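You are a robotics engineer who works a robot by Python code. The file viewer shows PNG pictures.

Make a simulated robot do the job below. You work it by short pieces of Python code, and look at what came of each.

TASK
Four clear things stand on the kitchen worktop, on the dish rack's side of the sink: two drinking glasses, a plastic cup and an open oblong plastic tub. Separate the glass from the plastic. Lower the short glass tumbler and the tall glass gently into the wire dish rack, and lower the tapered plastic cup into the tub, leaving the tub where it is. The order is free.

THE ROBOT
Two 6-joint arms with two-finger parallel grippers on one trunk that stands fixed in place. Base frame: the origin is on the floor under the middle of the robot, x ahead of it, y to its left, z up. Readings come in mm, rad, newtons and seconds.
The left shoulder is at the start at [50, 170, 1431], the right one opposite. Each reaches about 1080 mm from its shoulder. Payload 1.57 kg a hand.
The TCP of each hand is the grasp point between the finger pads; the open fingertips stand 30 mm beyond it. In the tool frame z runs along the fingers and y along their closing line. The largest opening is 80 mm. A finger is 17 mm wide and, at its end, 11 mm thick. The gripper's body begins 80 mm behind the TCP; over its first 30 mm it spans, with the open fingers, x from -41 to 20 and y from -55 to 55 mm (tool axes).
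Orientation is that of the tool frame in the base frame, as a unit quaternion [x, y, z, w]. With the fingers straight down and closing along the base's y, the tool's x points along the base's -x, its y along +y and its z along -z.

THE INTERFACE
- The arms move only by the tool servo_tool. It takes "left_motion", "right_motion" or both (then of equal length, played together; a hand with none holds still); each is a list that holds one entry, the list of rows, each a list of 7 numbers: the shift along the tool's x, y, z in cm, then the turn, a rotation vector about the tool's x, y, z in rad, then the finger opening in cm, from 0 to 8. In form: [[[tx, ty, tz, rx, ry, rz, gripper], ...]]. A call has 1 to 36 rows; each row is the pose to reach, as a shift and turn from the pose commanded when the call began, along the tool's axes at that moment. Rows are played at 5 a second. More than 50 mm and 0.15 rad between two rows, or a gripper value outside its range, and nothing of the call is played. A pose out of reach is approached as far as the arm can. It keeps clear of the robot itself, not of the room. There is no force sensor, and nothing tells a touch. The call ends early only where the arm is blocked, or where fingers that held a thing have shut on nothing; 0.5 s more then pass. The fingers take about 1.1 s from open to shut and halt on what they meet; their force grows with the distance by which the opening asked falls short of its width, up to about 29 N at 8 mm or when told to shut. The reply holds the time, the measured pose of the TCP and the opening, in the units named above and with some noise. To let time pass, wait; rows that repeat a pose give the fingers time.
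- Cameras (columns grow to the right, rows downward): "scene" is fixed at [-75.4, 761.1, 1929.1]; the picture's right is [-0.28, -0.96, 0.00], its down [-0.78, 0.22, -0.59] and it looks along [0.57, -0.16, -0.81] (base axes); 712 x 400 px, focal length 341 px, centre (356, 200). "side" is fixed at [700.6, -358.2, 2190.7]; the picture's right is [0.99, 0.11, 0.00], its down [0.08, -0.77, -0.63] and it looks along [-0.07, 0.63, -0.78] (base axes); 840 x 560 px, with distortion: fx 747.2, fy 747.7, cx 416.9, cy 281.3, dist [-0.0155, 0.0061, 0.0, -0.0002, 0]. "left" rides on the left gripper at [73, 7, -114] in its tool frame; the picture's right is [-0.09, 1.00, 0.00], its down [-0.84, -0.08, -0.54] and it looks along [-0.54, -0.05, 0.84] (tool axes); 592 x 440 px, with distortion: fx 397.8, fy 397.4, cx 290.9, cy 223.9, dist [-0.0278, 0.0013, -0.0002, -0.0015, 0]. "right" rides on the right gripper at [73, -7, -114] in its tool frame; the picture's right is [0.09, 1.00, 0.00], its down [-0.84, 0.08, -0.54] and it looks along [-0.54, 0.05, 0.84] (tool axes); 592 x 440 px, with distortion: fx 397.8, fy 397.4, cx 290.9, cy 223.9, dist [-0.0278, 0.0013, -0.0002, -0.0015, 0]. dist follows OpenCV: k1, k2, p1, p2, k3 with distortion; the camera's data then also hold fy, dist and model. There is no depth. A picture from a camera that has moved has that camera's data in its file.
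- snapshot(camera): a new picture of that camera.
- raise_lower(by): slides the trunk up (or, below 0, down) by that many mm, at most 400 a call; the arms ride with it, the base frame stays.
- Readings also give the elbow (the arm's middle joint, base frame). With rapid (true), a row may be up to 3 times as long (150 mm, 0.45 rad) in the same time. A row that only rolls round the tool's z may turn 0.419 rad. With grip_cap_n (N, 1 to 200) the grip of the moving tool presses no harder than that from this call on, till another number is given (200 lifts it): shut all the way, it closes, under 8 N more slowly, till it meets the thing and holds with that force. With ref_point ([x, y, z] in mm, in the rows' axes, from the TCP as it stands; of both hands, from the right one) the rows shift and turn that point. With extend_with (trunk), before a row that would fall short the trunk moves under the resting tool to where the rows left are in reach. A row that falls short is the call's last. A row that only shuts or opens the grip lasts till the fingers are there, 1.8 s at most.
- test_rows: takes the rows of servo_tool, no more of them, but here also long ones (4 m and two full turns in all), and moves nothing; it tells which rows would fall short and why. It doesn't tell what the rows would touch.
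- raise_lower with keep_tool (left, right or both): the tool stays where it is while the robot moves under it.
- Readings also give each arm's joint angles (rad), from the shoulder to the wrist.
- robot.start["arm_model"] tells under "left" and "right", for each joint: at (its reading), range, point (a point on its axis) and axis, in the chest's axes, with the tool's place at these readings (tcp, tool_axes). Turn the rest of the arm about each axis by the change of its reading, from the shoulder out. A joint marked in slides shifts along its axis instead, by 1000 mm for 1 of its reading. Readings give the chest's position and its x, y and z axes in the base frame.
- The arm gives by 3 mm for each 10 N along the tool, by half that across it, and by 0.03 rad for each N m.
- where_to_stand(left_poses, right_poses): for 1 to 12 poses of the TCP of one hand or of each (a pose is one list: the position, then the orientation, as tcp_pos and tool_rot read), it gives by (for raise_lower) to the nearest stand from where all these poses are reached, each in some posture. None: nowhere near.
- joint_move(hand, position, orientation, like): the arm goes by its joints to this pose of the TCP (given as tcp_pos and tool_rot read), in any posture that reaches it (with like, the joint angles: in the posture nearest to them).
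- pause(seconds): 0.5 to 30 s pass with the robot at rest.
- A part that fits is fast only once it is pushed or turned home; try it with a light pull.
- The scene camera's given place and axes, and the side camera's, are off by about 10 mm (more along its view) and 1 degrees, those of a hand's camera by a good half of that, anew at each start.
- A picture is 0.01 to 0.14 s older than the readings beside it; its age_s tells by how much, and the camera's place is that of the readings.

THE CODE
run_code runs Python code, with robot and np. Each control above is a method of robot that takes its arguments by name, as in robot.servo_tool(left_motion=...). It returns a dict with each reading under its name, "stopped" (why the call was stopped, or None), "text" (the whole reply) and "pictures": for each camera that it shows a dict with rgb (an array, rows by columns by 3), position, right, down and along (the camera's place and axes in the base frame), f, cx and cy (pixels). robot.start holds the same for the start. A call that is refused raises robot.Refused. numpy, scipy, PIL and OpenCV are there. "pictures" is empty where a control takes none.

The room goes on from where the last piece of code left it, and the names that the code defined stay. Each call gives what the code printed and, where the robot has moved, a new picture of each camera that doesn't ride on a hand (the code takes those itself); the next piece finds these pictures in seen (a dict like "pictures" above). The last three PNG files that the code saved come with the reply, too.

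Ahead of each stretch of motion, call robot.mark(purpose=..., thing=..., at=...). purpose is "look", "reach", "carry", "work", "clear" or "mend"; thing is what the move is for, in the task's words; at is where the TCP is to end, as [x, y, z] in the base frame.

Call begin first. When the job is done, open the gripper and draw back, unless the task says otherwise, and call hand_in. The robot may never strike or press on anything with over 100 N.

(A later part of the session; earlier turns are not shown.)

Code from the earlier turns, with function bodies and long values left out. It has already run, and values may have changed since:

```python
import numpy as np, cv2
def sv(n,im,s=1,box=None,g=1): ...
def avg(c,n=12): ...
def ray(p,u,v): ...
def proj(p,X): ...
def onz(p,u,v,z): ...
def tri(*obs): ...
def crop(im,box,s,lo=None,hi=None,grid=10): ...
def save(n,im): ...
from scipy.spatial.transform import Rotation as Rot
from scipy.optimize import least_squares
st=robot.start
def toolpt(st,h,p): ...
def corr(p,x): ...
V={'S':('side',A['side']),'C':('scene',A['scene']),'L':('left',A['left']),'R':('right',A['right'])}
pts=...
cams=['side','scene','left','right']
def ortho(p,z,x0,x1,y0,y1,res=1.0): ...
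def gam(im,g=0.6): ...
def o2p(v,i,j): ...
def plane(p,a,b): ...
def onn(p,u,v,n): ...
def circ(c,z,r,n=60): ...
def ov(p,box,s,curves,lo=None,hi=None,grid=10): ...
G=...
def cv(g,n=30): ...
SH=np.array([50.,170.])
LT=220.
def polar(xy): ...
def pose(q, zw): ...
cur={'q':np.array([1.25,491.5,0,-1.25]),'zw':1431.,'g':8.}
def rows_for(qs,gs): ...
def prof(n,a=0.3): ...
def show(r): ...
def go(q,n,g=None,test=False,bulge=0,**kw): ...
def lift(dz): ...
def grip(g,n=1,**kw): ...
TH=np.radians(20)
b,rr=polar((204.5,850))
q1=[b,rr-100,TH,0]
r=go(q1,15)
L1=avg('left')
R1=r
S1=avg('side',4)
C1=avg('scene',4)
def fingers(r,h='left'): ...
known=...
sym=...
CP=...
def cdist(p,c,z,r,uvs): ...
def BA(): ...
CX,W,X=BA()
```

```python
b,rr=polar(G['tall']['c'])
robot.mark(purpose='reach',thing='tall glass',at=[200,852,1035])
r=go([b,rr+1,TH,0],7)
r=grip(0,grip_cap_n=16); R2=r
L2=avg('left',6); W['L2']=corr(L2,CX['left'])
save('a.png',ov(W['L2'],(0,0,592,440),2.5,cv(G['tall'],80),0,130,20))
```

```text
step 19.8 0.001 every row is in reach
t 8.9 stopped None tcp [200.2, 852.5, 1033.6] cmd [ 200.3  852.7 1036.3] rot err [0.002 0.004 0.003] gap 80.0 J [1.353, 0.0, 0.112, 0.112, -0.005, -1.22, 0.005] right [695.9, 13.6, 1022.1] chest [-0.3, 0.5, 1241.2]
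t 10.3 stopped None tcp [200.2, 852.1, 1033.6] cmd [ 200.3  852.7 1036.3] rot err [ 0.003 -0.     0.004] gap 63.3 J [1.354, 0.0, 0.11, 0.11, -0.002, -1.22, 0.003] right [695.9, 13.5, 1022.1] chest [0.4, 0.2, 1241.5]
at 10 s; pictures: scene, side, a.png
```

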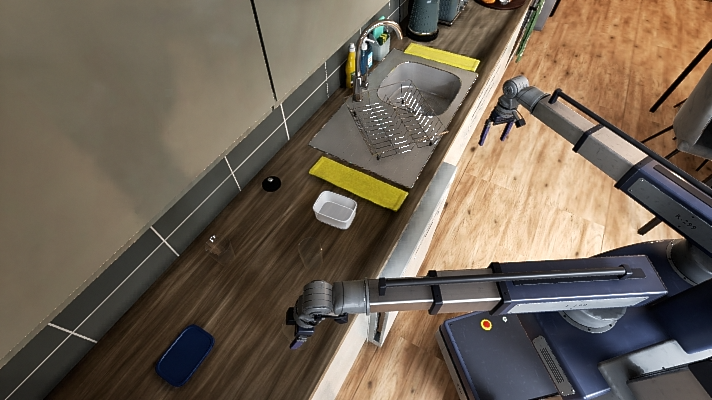

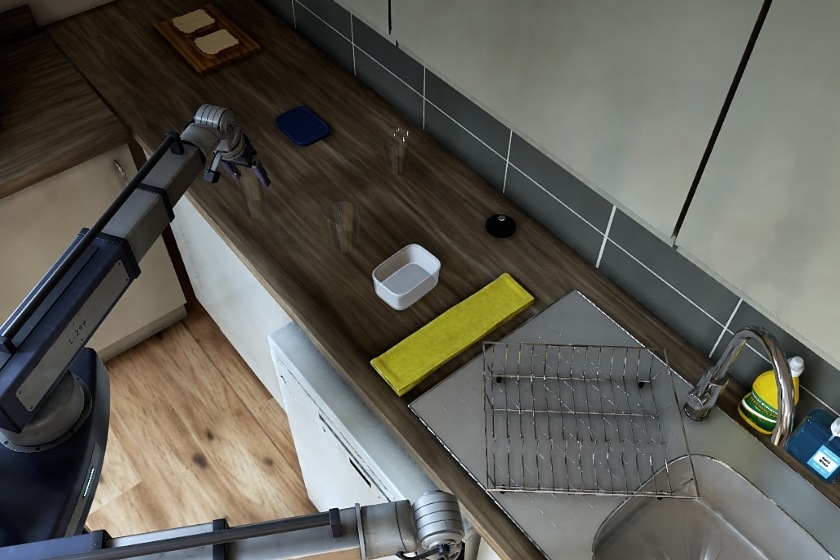

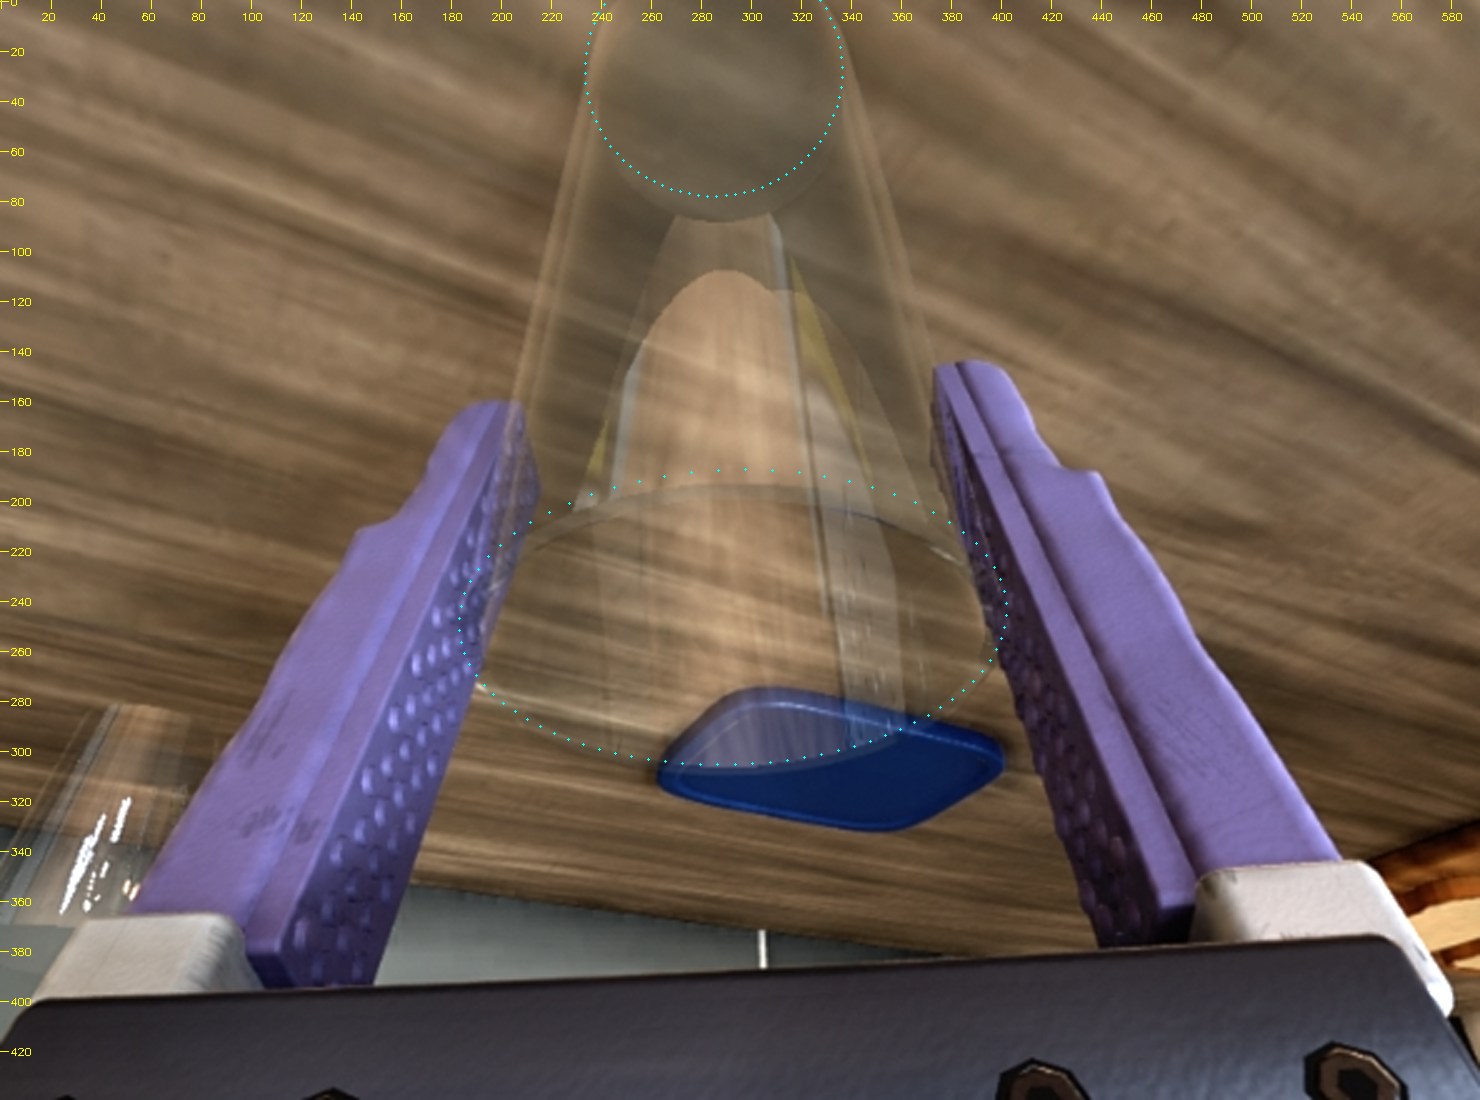

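```python
def rackfit():
    pS=plane(W['S'],(492.8,409),(656.2,415.3));pR=plane(W['R'],(589.1,200.2),(523.6,330.2));pC=plane(W['C'],(369.5,105.2),(396.6,151.6))
    print([np.linalg.solve([a[0],b[0],[1,0,0]],[a[1],b[1],930]).round(1) for a,b in((pS,pC),(pR,pC))])
rackfit()
w0=onz(W['S'],492.6,409,940);w12=onz(W['S'],656,415,940);print(w0,w12)
ex=(w12-w0)/12;ey=np.cross([0,0,1],ex)/np.linalg.norm(ex)
Pt=w0+6.5*ex+8*ey;print(Pt)
robot.mark(purpose='carry',thing='tall glass',at=[float(Pt[0]),float(Pt[1]),1058])
r=lift(125)
La=robot.snapshot(camera='left')['pictures']['left']
assert r['left_finger_gap']>60
b,rr=polar(Pt)
r=go([b,rr,TH,0],27,bulge=-60);R3=r
L3=avg('left',10);V['L3']=('left',L3); W['L3']=corr(L3,CX['left'])
def wires(z=None):
    return [np.array([w0+k*ex+t*ey+[0,0,0 if z is None else z-w0[2]] for t in np.arange(-55,76,5)]) for k in range(13)]
save('a.png',ov(W['L3'],(0,0,592,440),2.7,wires(943),0,200,20))
save('b.png',crop(La['rgb'],(0,0,592,440),1.5,0,150,0))
```

```text
[array([930. , 370. , 941.8]), array([930. , 369. , 939.6])]
[780.91781233 361.7774488  940.        ] [1089.43166053  381.61858167  940.        ]
[947.51604505 380.50823613 940.        ]
t 12.3 stopped the held thing left the tool; the commanded pose is now the measured one tcp [200.1, 852.7, 1142.1] cmd [ 200.3  852.7 1161.3] rot err [ 0.013 -0.     0.005] gap 52.9 J [1.354, 0.0, 0.11, 0.11, -0.003, -1.208, 0.003] right [696.5, 15.9, 1129.6] chest [-0.1, 1.2, 1348.8]
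Traceback (most recent call last):
  File "code15", line 12, in <module>
    assert r['left_finger_gap']>60
           ^^^^^^^^^^^^^^^^^^^^^^^
AssertionError
at 12 s; pictures: scene, side
```

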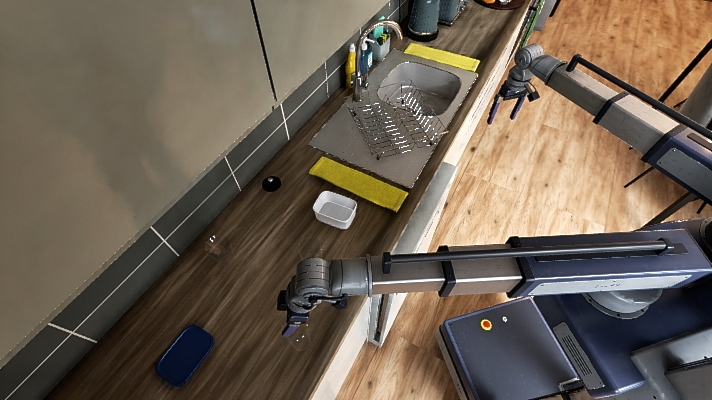

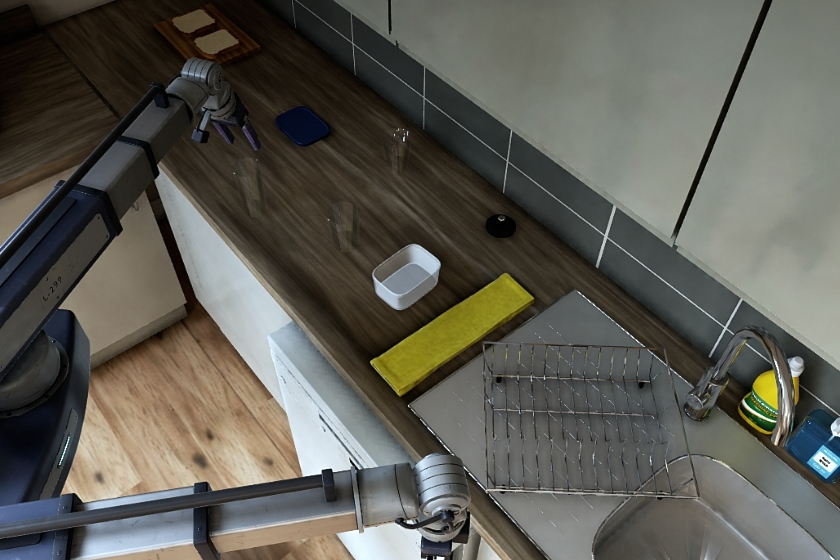

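```python
print(r['text'])
Rs=r
S2=corr(avg('side',4),CX['side']);C2=corr(avg('scene',4),CX['scene']);L4=corr(avg('left',8),CX['left'])
save('a.png',np.hstack([ov(W['S'],(220,145,285,230),10,cv(G['tall']),20,100),ov(S2,(220,145,285,230),10,cv(G['tall']),20,100)]))
save('b.png',ov(L4,(0,0,592,440),2.5,cv(G['tall'],80),0,130,20))
save('c.png',np.hstack([ov(W['C'],(270,300,325,365),12,cv(G['tall']),20,120),ov(C2,(270,300,325,365),12,cv(G['tall']),20,120)]))
print(robot.snapshot(camera='left')['text'])
```

```text
clock: 12.3
left_tcp_pos: [200.1, 852.7, 1142.1]
left_tool_rot: [-0.618, 0.765, 0.114, 0.139]
left_finger_gap: 52.9
left_joint angles: [1.354, 0.0, 0.11, 0.11, -0.003, -1.208, 0.003]
left_elbow: [161.5, 675.9, 1352.0]
right_tcp_pos: [696.5, 15.9, 1129.6]
right_tool_rot: [0.0, 1.0, -0.001, 0.0]
right_finger_gap: 80.1
right_joint angles: [-0.278, 0.0, 0.126, 0.147, 0.0, -1.571, 0.278]
right_elbow: [603.7, -13.4, 1350.1]
trunk travel left (down, up): [-855.0, 115.0]
chest position: [-0.1, 1.2, 1348.8]
chest axes: [[1.0, 0.0, -0.0003], [0.0, 1.0, -0.0013], [0.0003, 0.0013, 1.0]]
stopped: the held thing left the tool; the commanded pose is now the measured one
taken
at 14 s; pictures: a.png, b.png, c.png
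```

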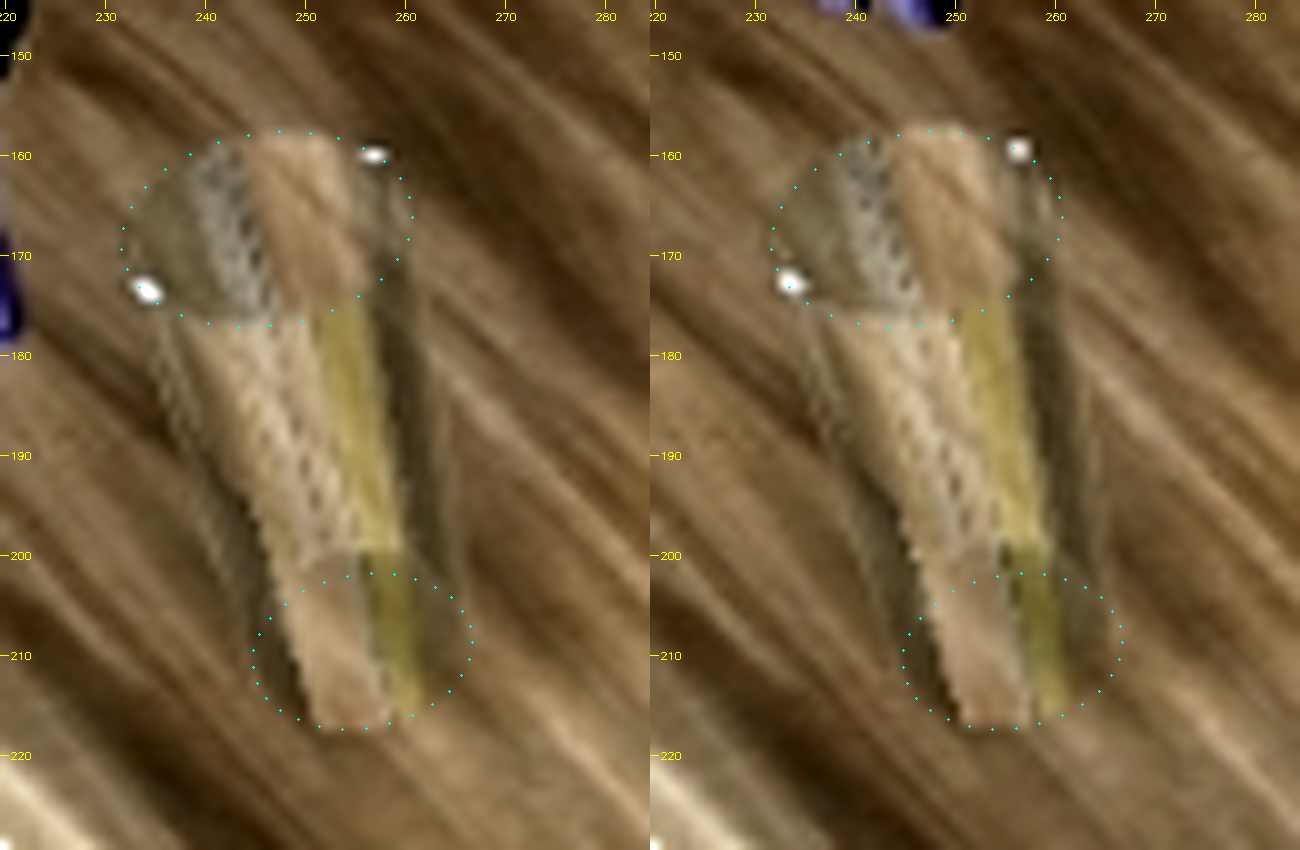

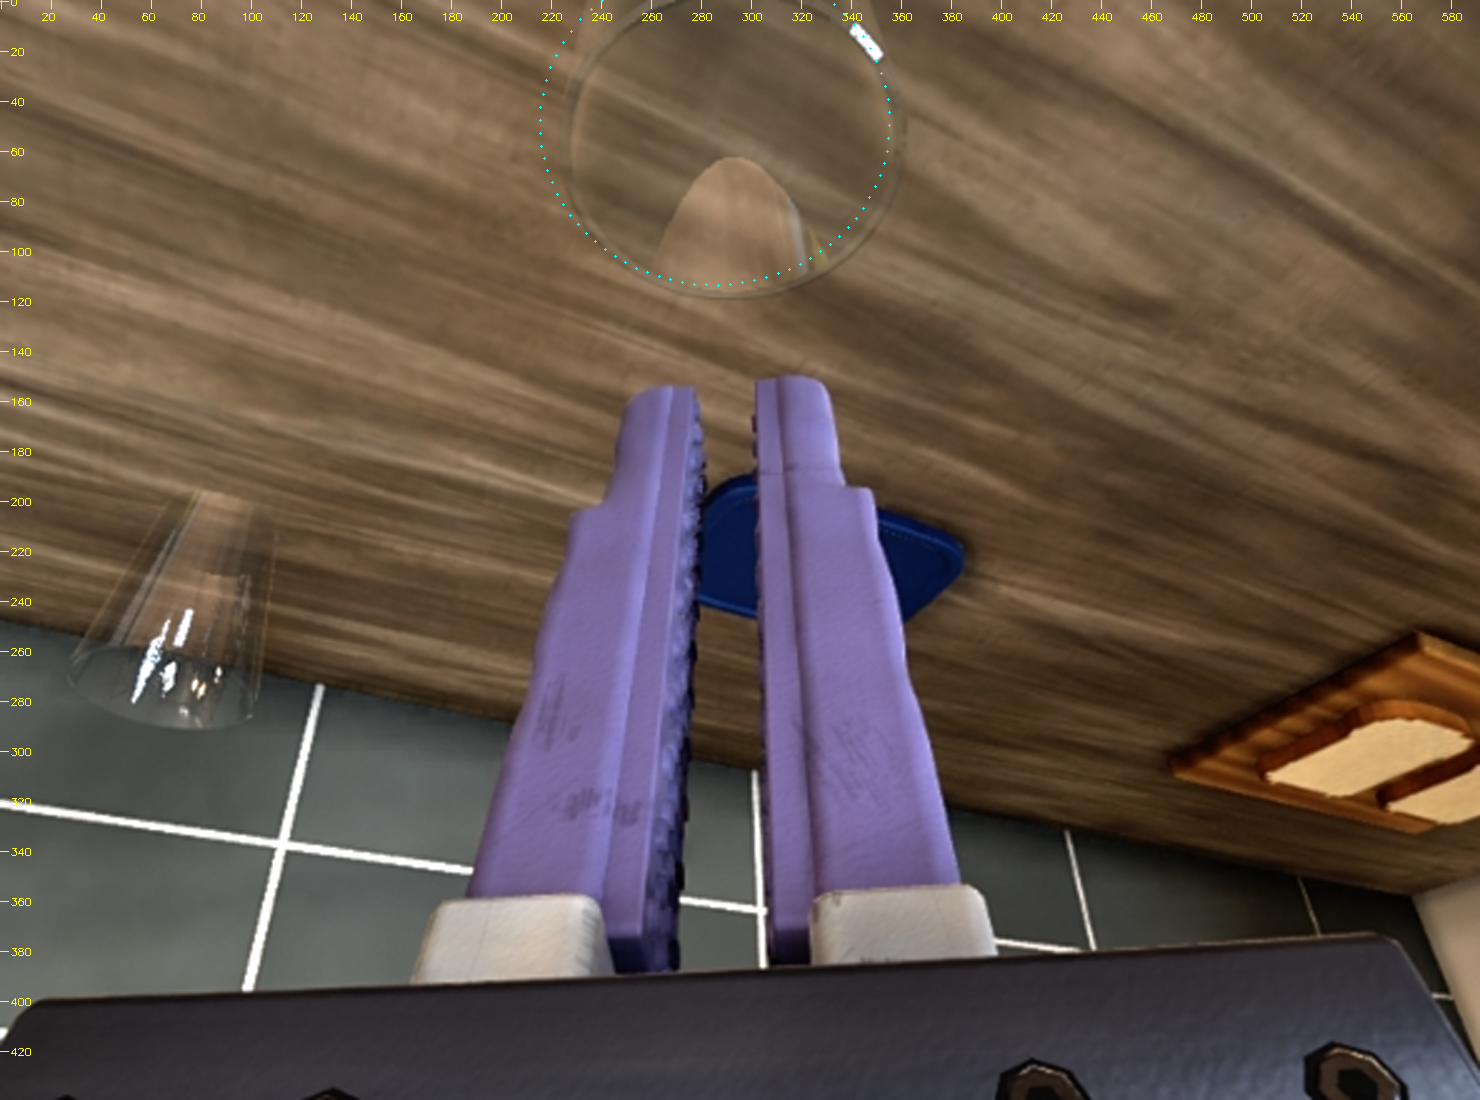

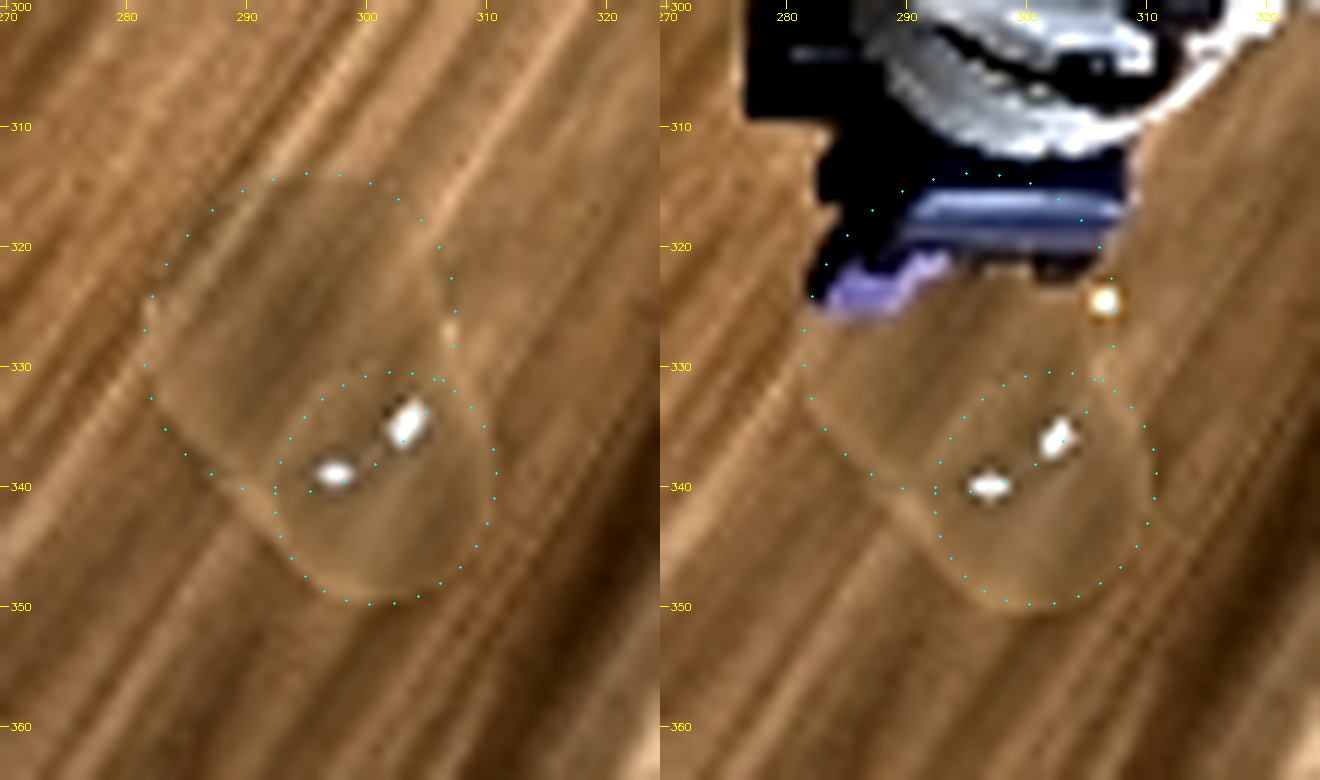

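```python
r=robot.pause(seconds=0.5); print(r['text']); R4=r
L4=avg('left',10);V['L4']=('left',L4);W['L4']=corr(L4,CX['left'])
print(La['position'],La['age_s'],L4['position'])
save('a.png',crop(La['rgb'],(0,0,592,440),2,0,150,20))
save('b.png',np.hstack([crop(L4['rgb'],(210,0,380,130),5,30,110),crop(L4['rgb'],(10,180,140,310),5,10,110)]))
save('c.png',crop(L4['rgb'],(0,0,592,440),2.5,0,150,20))
```

```text
clock: 14.7
left_tcp_pos: [199.2, 851.2, 1143.6]
left_tool_rot: [-0.619, 0.765, 0.114, 0.139]
left_finger_gap: 0.2
left_joint angles: [1.354, 0.0, 0.11, 0.11, -0.002, -1.208, 0.003]
left_elbow: [160.8, 676.9, 1353.4]
right_tcp_pos: [697.0, 15.3, 1129.7]
right_tool_rot: [0.0, 1.0, -0.001, 0.0]
right_finger_gap: 80.1
right_joint angles: [-0.278, 0.0, 0.126, 0.147, -0.002, -1.571, 0.278]
right_elbow: [599.6, -12.4, 1348.4]
trunk travel left (down, up): [-855.0, 115.0]
chest position: [0.7, 2.0, 1349.5]
chest axes: [[1.0, 0.0, -0.0001], [0.0, 1.0, -0.0011], [0.0001, 0.0011, 1.0]]
[ 171.   747.6 1223.7] 0.113 [ 169.4  748.5 1224.3]
at 15 s; pictures: scene, side, a.png, b.png, c.png
```

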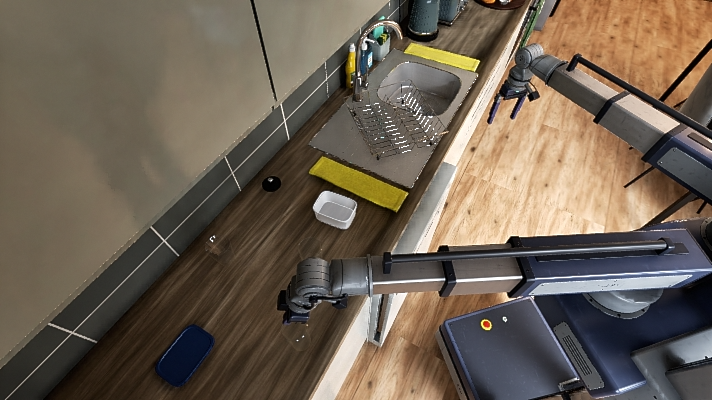

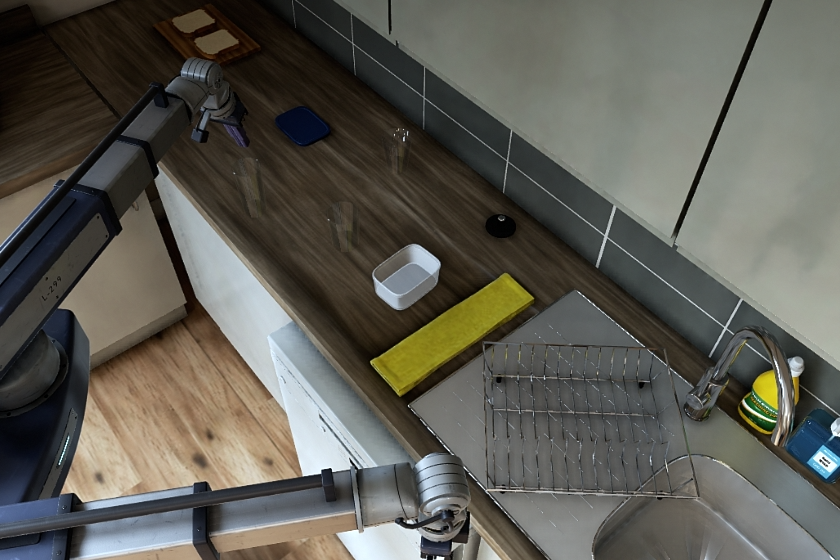

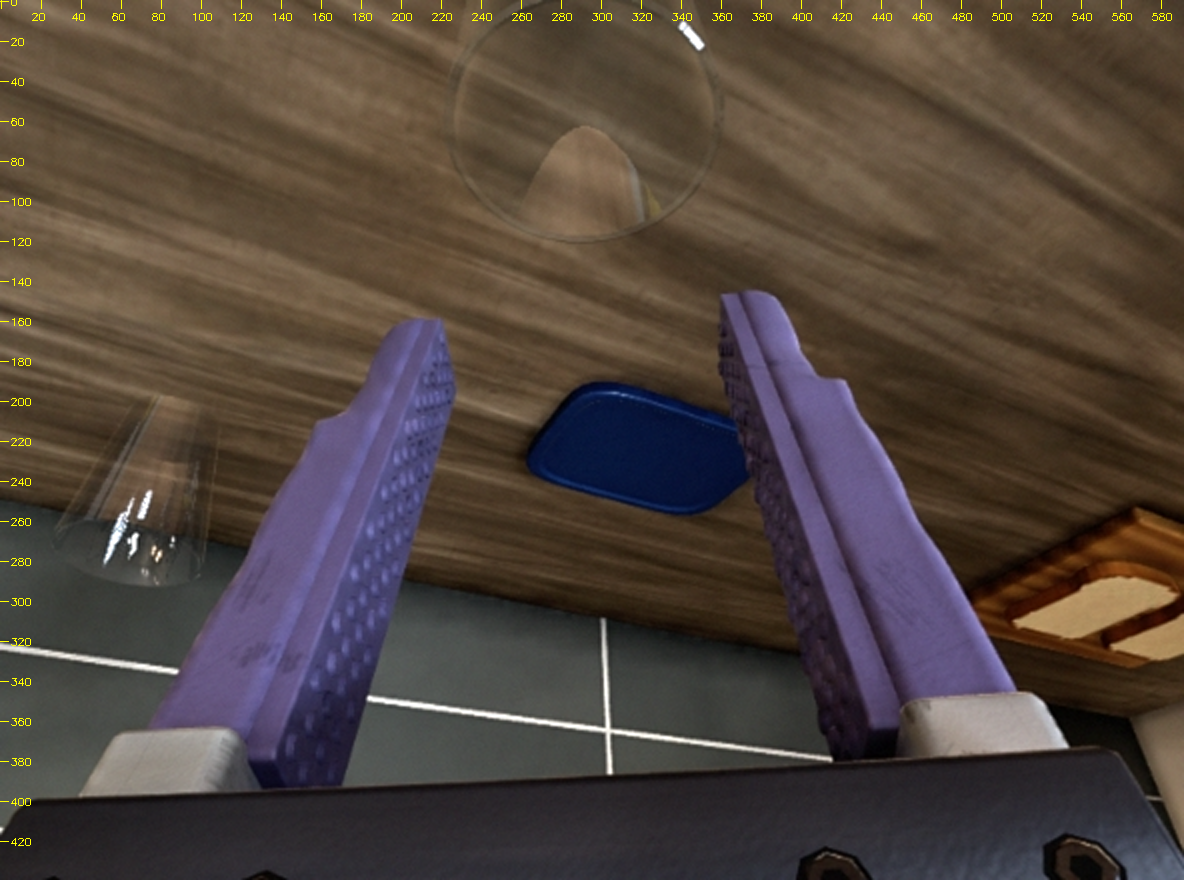

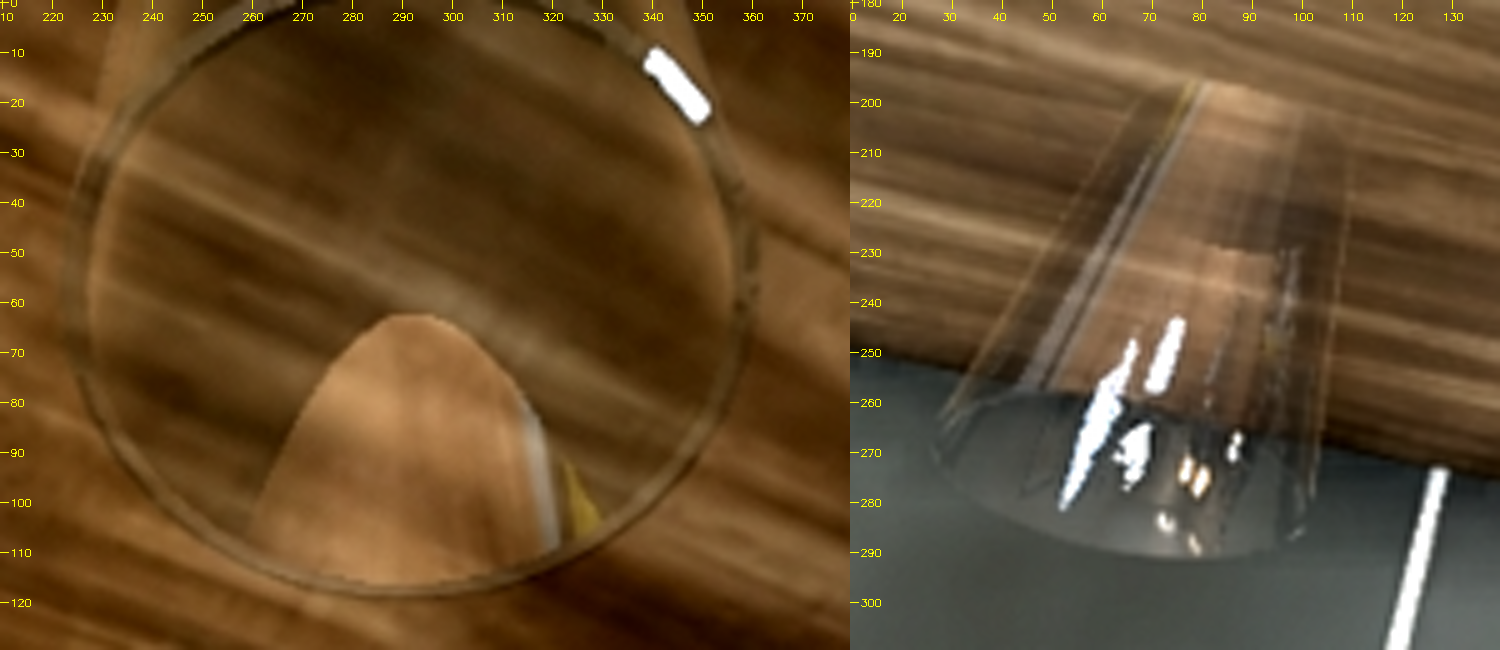

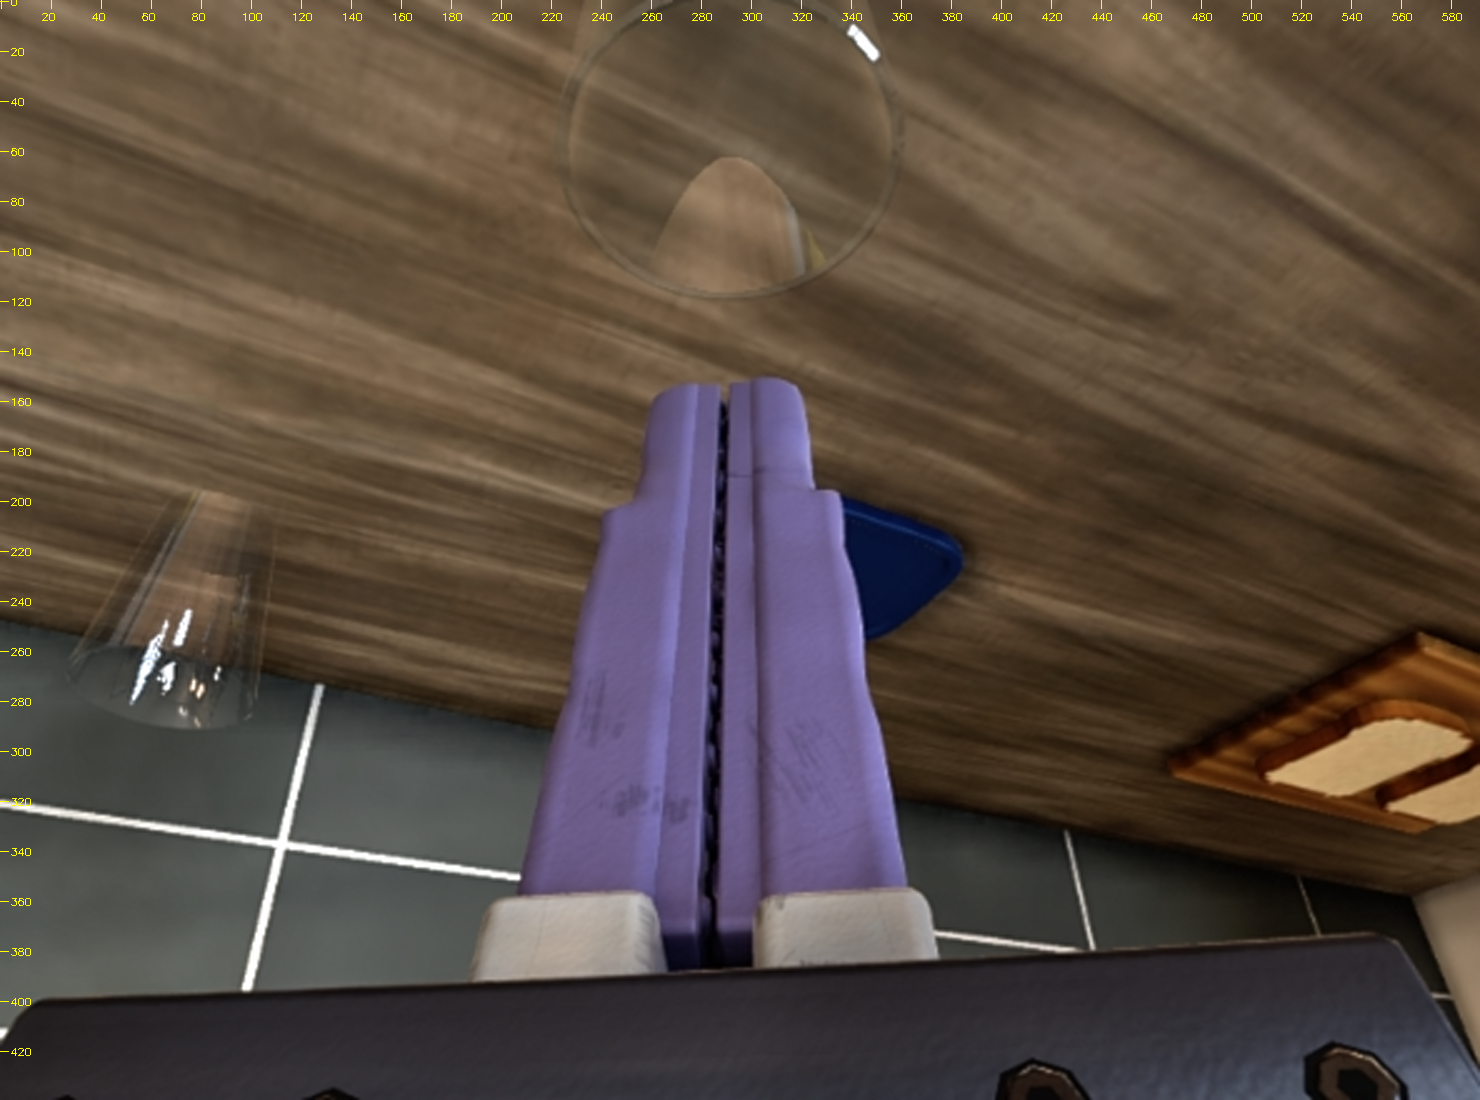

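```python
pts['t1']['L4']=(127.5,273.5);pts['x1']['L4']=(112.7,337.5)
V['L2']=('left',L2);pts['t0']['L2']=(304.6,371.5)
CP['cup']=[('L4',1,[(26,270),(40,282),(75,291),(100,286),(45,257.5)]),('L4',0,[(80,195.8),(95,199),(67,201)]),('S',1,[(397,127.3),(381.5,138),(410.5,137),(397,146.6)]),('S',0,[(396,173.3),(387,166),(406.3,166)]),('C',1,[(204.4,247),(229.3,243),(217,255)]),('C',0,[(234.5,257),(224,265.5)])]
CX,W,X=BA()
def fitc(p,z,uvs,c0,r0):
    s=least_squares(lambda x:cdist(p,x[:2],z,x[2],uvs),[*c0,r0]);return s.x.round(1),np.abs(s.fun).max().round(1)
rim=[(221.8,58),(361,52),(288,119),(250,108),(330,106),(232,22),(349,90),(229,88)]
print(fitc(W['L4'],G['tall']['z1'],rim,G['tall']['c'],32))
```

```text
cost 49.275631758817255 297 max 3.8089165356374064 zt 918.4357834247676 [[  9.1  28.5]
 [ -7.1  29.1]
 [  8.8 -68.1]]
side [ 2.3  2.3 -0.8] [ 0.1   0.4  -0.13]
scene [-5.9 -7.5  1.5] [-1.02 -0.29 -0.11]
left [1.5 2.4 2.5] [-0.53 -0.59 -0.01]
right [-0.6 -1.6  1. ] [-0.6  -0.06 -0.36]
{'plFL': [618.5, 363.8, 920.8], 'plBL': [948.9, 689.8, 920.7], 'plFR': [1187.7, -207.6, 920.7], 'tw1': [594.2, 386.3, 930.5], 'tw2': [859.0, 647.0, 929.7], 'tw3': [795.9, 715.3, 927.3], 'f1': [790.9, 438.0, 922.0], 'f2': [1071.2, 455.6, 921.4], 'f3': [805.2, 207.6, 922.1], 'f4': [1085.1, 225.0, 922.1], 'r1': [752.0, 468.9, 1006.3], 'r2': [1098.5, 490.9, 1004.7], 'r4': [1125.0, 191.8, 1007.3], 'r3': [775.0, 167.2, 1011.1], 'plug': [779.9, 859.6, 950.6], 'estop': [208.0, 39.8, 238.0], 't1': [567.6, 1192.6, 918.7], 't2': [783.9, 975.3, 918.4], 't3': [1000.3, 759.3, 918.1], 'x2': [784.1, 973.8, 1021.0], 'x3': [998.3, 759.7, 1021.4], 'lid': [249.1, 1167.1, 923.6], 'plb': [782.0, 860.6, 920.6], 't0': [351.2, 1409.2, 918.9], 'x0': [351.3, 1407.8, 1022.0], 'x1': [566.0, 1192.3, 1021.5]}
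tall [ 199.7  852.3 1053.1   26.1   32.4]
short [ 428.2  772.6 1014.7   29.7   35.6]
cup [ 514.4 1041.3 1011.8   24.6   36.6]
(array([197.6, 855.2,  32.7]), np.float64(1.3))
at 15 s; pictures: none, as the robot has not moved
```

```python
G['tall']['c']=np.array([197.6,855.2])
cur.update(q=np.array([1.354,698.5,0.363,0]),zw=1350.9,g=0.)
b,rr=polar(G['tall']['c'])
robot.mark(purpose='mend',thing='tall glass',at=[198.7,860,1019])
cur['g']=8.
r=go([b,rr+5,TH,0],6,grip_cap_n=200)
if r['left_finger_gap']<79: r=robot.pause(seconds=0.5); show(r)
assert r['left_finger_gap']>79
print(polar(r['left_tcp_pos']),b,rr)
assert abs(polar(r['left_tcp_pos'])[0]-b)*rr<3
r=lift(round(1019-r['left_tcp_pos'][2]))
L5=corr(avg('left',6),CX['left'])
save('a.png',ov(L5,(0,0,592,440),2.,cv(G['tall'],80),0,130,20))
```

```text
step 1.9 0.003 every row is in reach
t 16.1 stopped None tcp [198.1, 859.9, 1141.6] cmd [ 198.7  860.1 1144.2] rot err [-0.     0.    -0.002] gap 79.5 J [1.36, 0.0, 0.115, 0.115, 0.0, -1.22, -0.003] right [697.0, 15.3, 1129.7] chest [0.6, 2.1, 1349.5]
(np.float64(1.3593367621104333), np.float64(705.6171908336701)) 1.3586268251486675 700.9171135020175
t 18.0 stopped None tcp [197.7, 859.2, 1020.1] cmd [ 198.7  860.1 1021.2] rot err [ 0.004 -0.002 -0.001] gap 79.5 J [1.36, 0.0, 0.113, 0.113, 0.0, -1.218, -0.003] right [696.7, 14.9, 1007.8] chest [0.0, 1.8, 1226.5]
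at 18 s; pictures: scene, side, a.png
```

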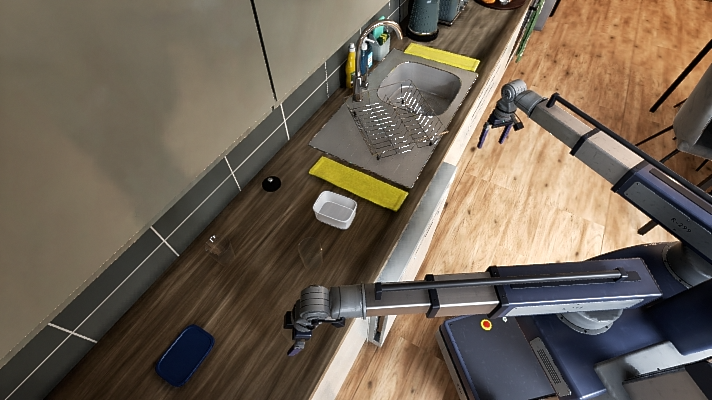

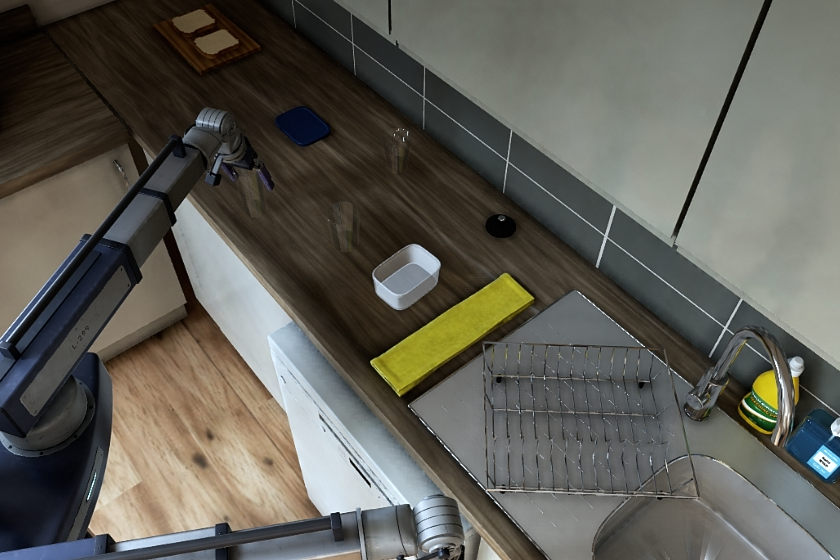

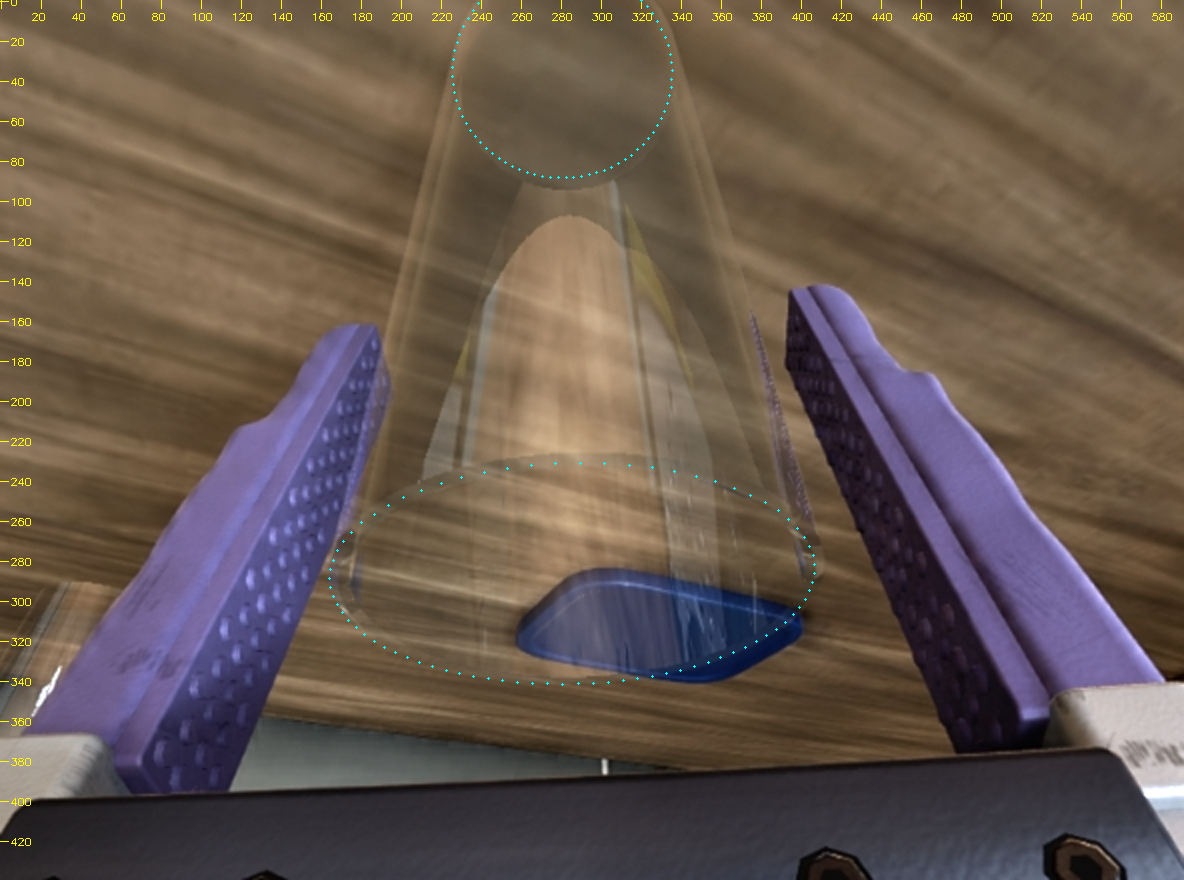

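```python
r=grip(0,grip_cap_n=200); R5=r
L5=corr(avg('left',6),CX['left'])
robot.mark(purpose='carry',thing='tall glass',at=[952,382,1043])
r=lift(15)
L6=corr(avg('left',6),CX['left'])
save('a.png',np.hstack([ov(L5,(140,0,440,400),2.7,cv(G['tall'],80),0,130,20),ov(dict(L5,rgb=L6['rgb']),(140,0,440,400),2.7,cv(G['tall'],80),0,130,20)]))
```

```text
t 19.5 stopped None tcp [198.2, 859.2, 1019.7] cmd [ 198.7  860.1 1021.2] rot err [-0.002  0.001  0.004] gap 62.5 J [1.36, 0.0, 0.115, 0.115, 0.0, -1.222, 0.002] right [696.8, 15.0, 1007.7] chest [0.1, 1.8, 1226.5]
t 20.5 stopped None tcp [197.7, 860.3, 1034.1] cmd [ 198.7  860.1 1036.2] rot err [-0.002  0.001  0.004] gap 62.5 J [1.36, 0.0, 0.115, 0.115, -0.002, -1.223, 0.002] right [697.6, 14.9, 1022.5] chest [0.3, 2.3, 1242.2]
at 21 s; pictures: scene, side, a.png
```

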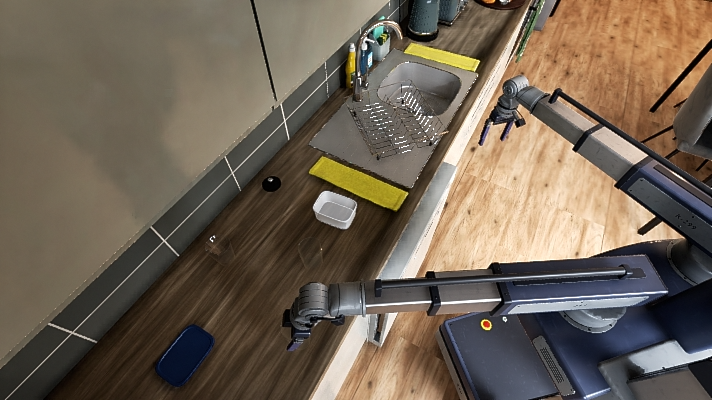

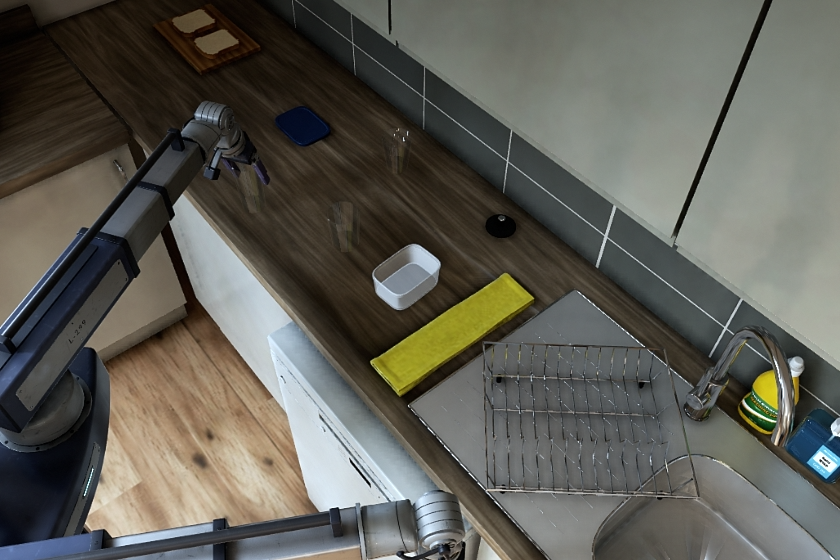

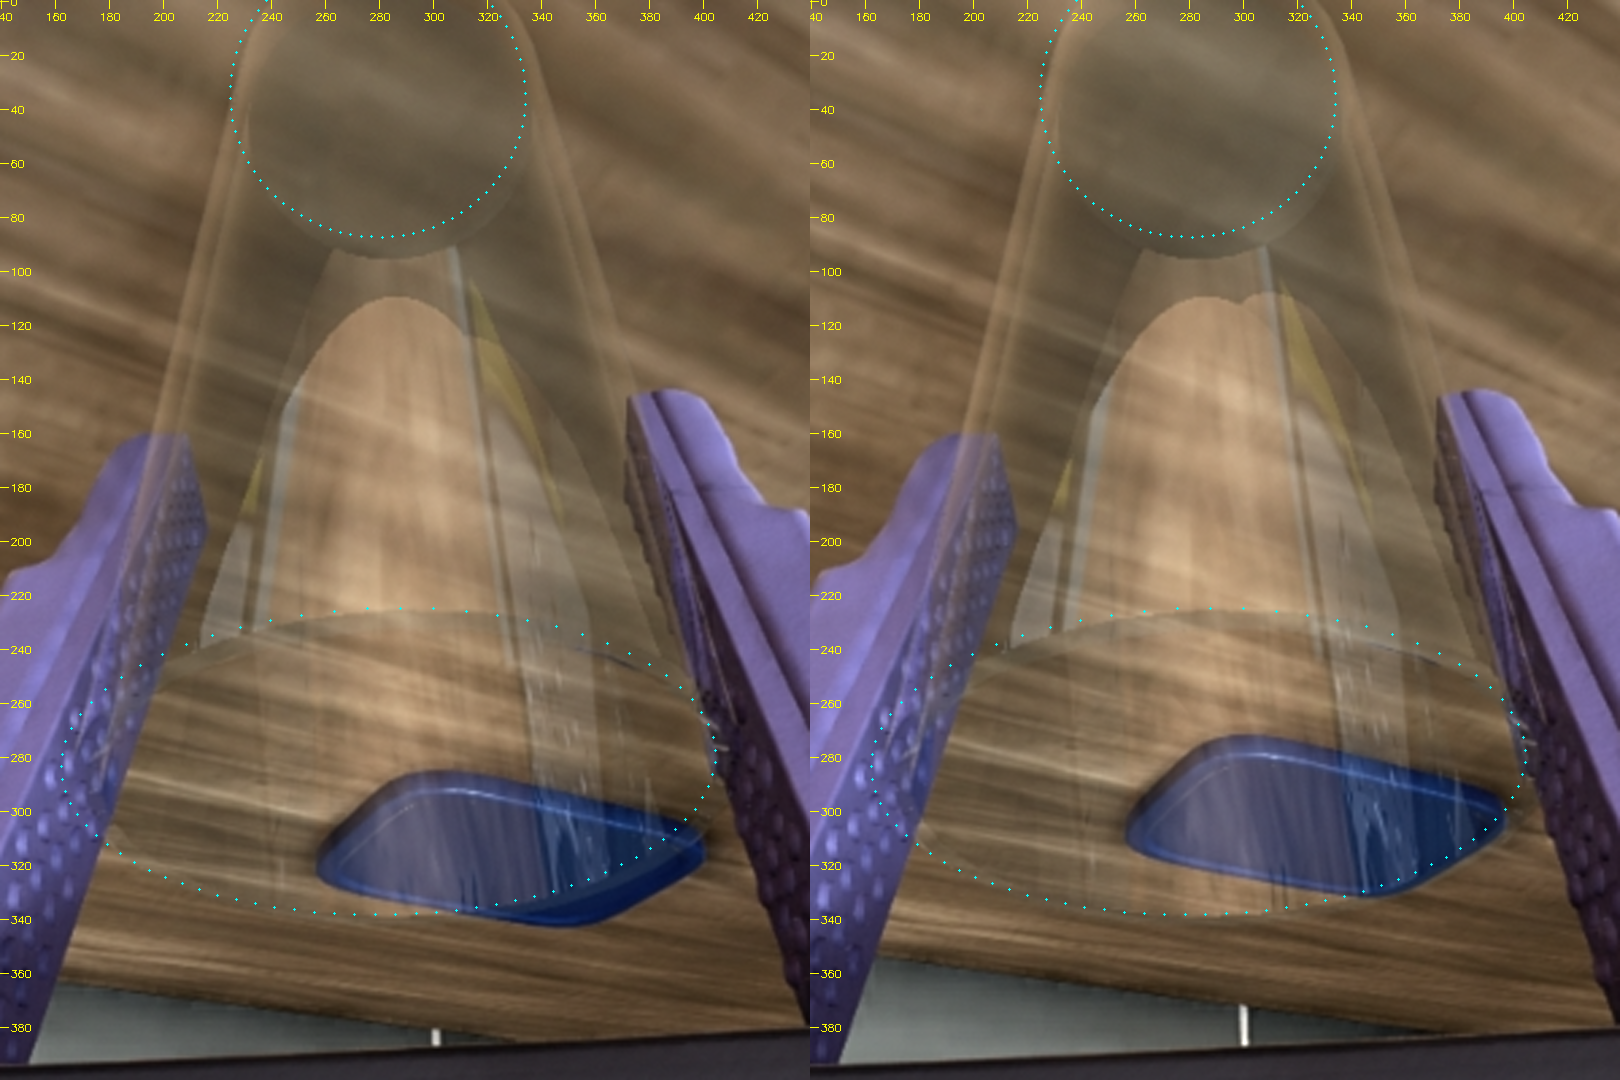

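```python
rackfit()
w0=onz(W['S'],492.6,409,939.5);w12=onz(W['S'],656,415,939.5)
ex=(w12-w0)/12;ey=np.cross([0,0,1],ex)/np.linalg.norm(ex)
Pt=w0+6.5*ex+8*ey;print(Pt)
robot.mark(purpose='carry',thing='tall glass',at=[float(Pt[0])+4,float(Pt[1])+1,1045])
r=lift(110)
assert r['left_finger_gap']>60 and not r['stopped']
b,rr=polar(Pt)
r=go([b,rr+4,TH,0],28,bulge=-60);R3=r
L3=avg('left',10);V['L3']=('left',L3); W['L3']=corr(L3,CX['left'])
def wires(z=None):
    return [np.array([w0+k*ex+t*ey+[0,0,0 if z is None else z-w0[2]] for t in np.arange(-55,76,5)]) for k in range(13)]
save('a.png',ov(W['L3'],(0,0,592,440),2.7,wires(942),0,200,20))
```

```text
[array([930. , 370.5, 941. ]), array([930. , 369.5, 938.9])]
[947.81001561 380.870616   939.5       ]
t 22.4 stopped None tcp [197.9, 859.9, 1143.0] cmd [ 198.7  860.1 1146.2] rot err [-0.002  0.001  0.004] gap 62.5 J [1.36, 0.0, 0.115, 0.115, -0.002, -1.222, 0.002] right [695.4, 16.7, 1131.7] chest [0.7, 2.2, 1351.5]
step 48.9 0.055 every row is in reach
t 28.5 stopped None tcp [954.5, 383.2, 1144.1] cmd [ 951.7  381.8 1146.2] rot err [-0.001  0.001  0.005] gap 62.5 J [0.232, 0.0, 0.227, 0.227, -0.002, -1.225, 0.003] right [698.7, 14.7, 1131.5] chest [1.8, 1.1, 1353.0]
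at 28 s; pictures: scene, side, a.png
```

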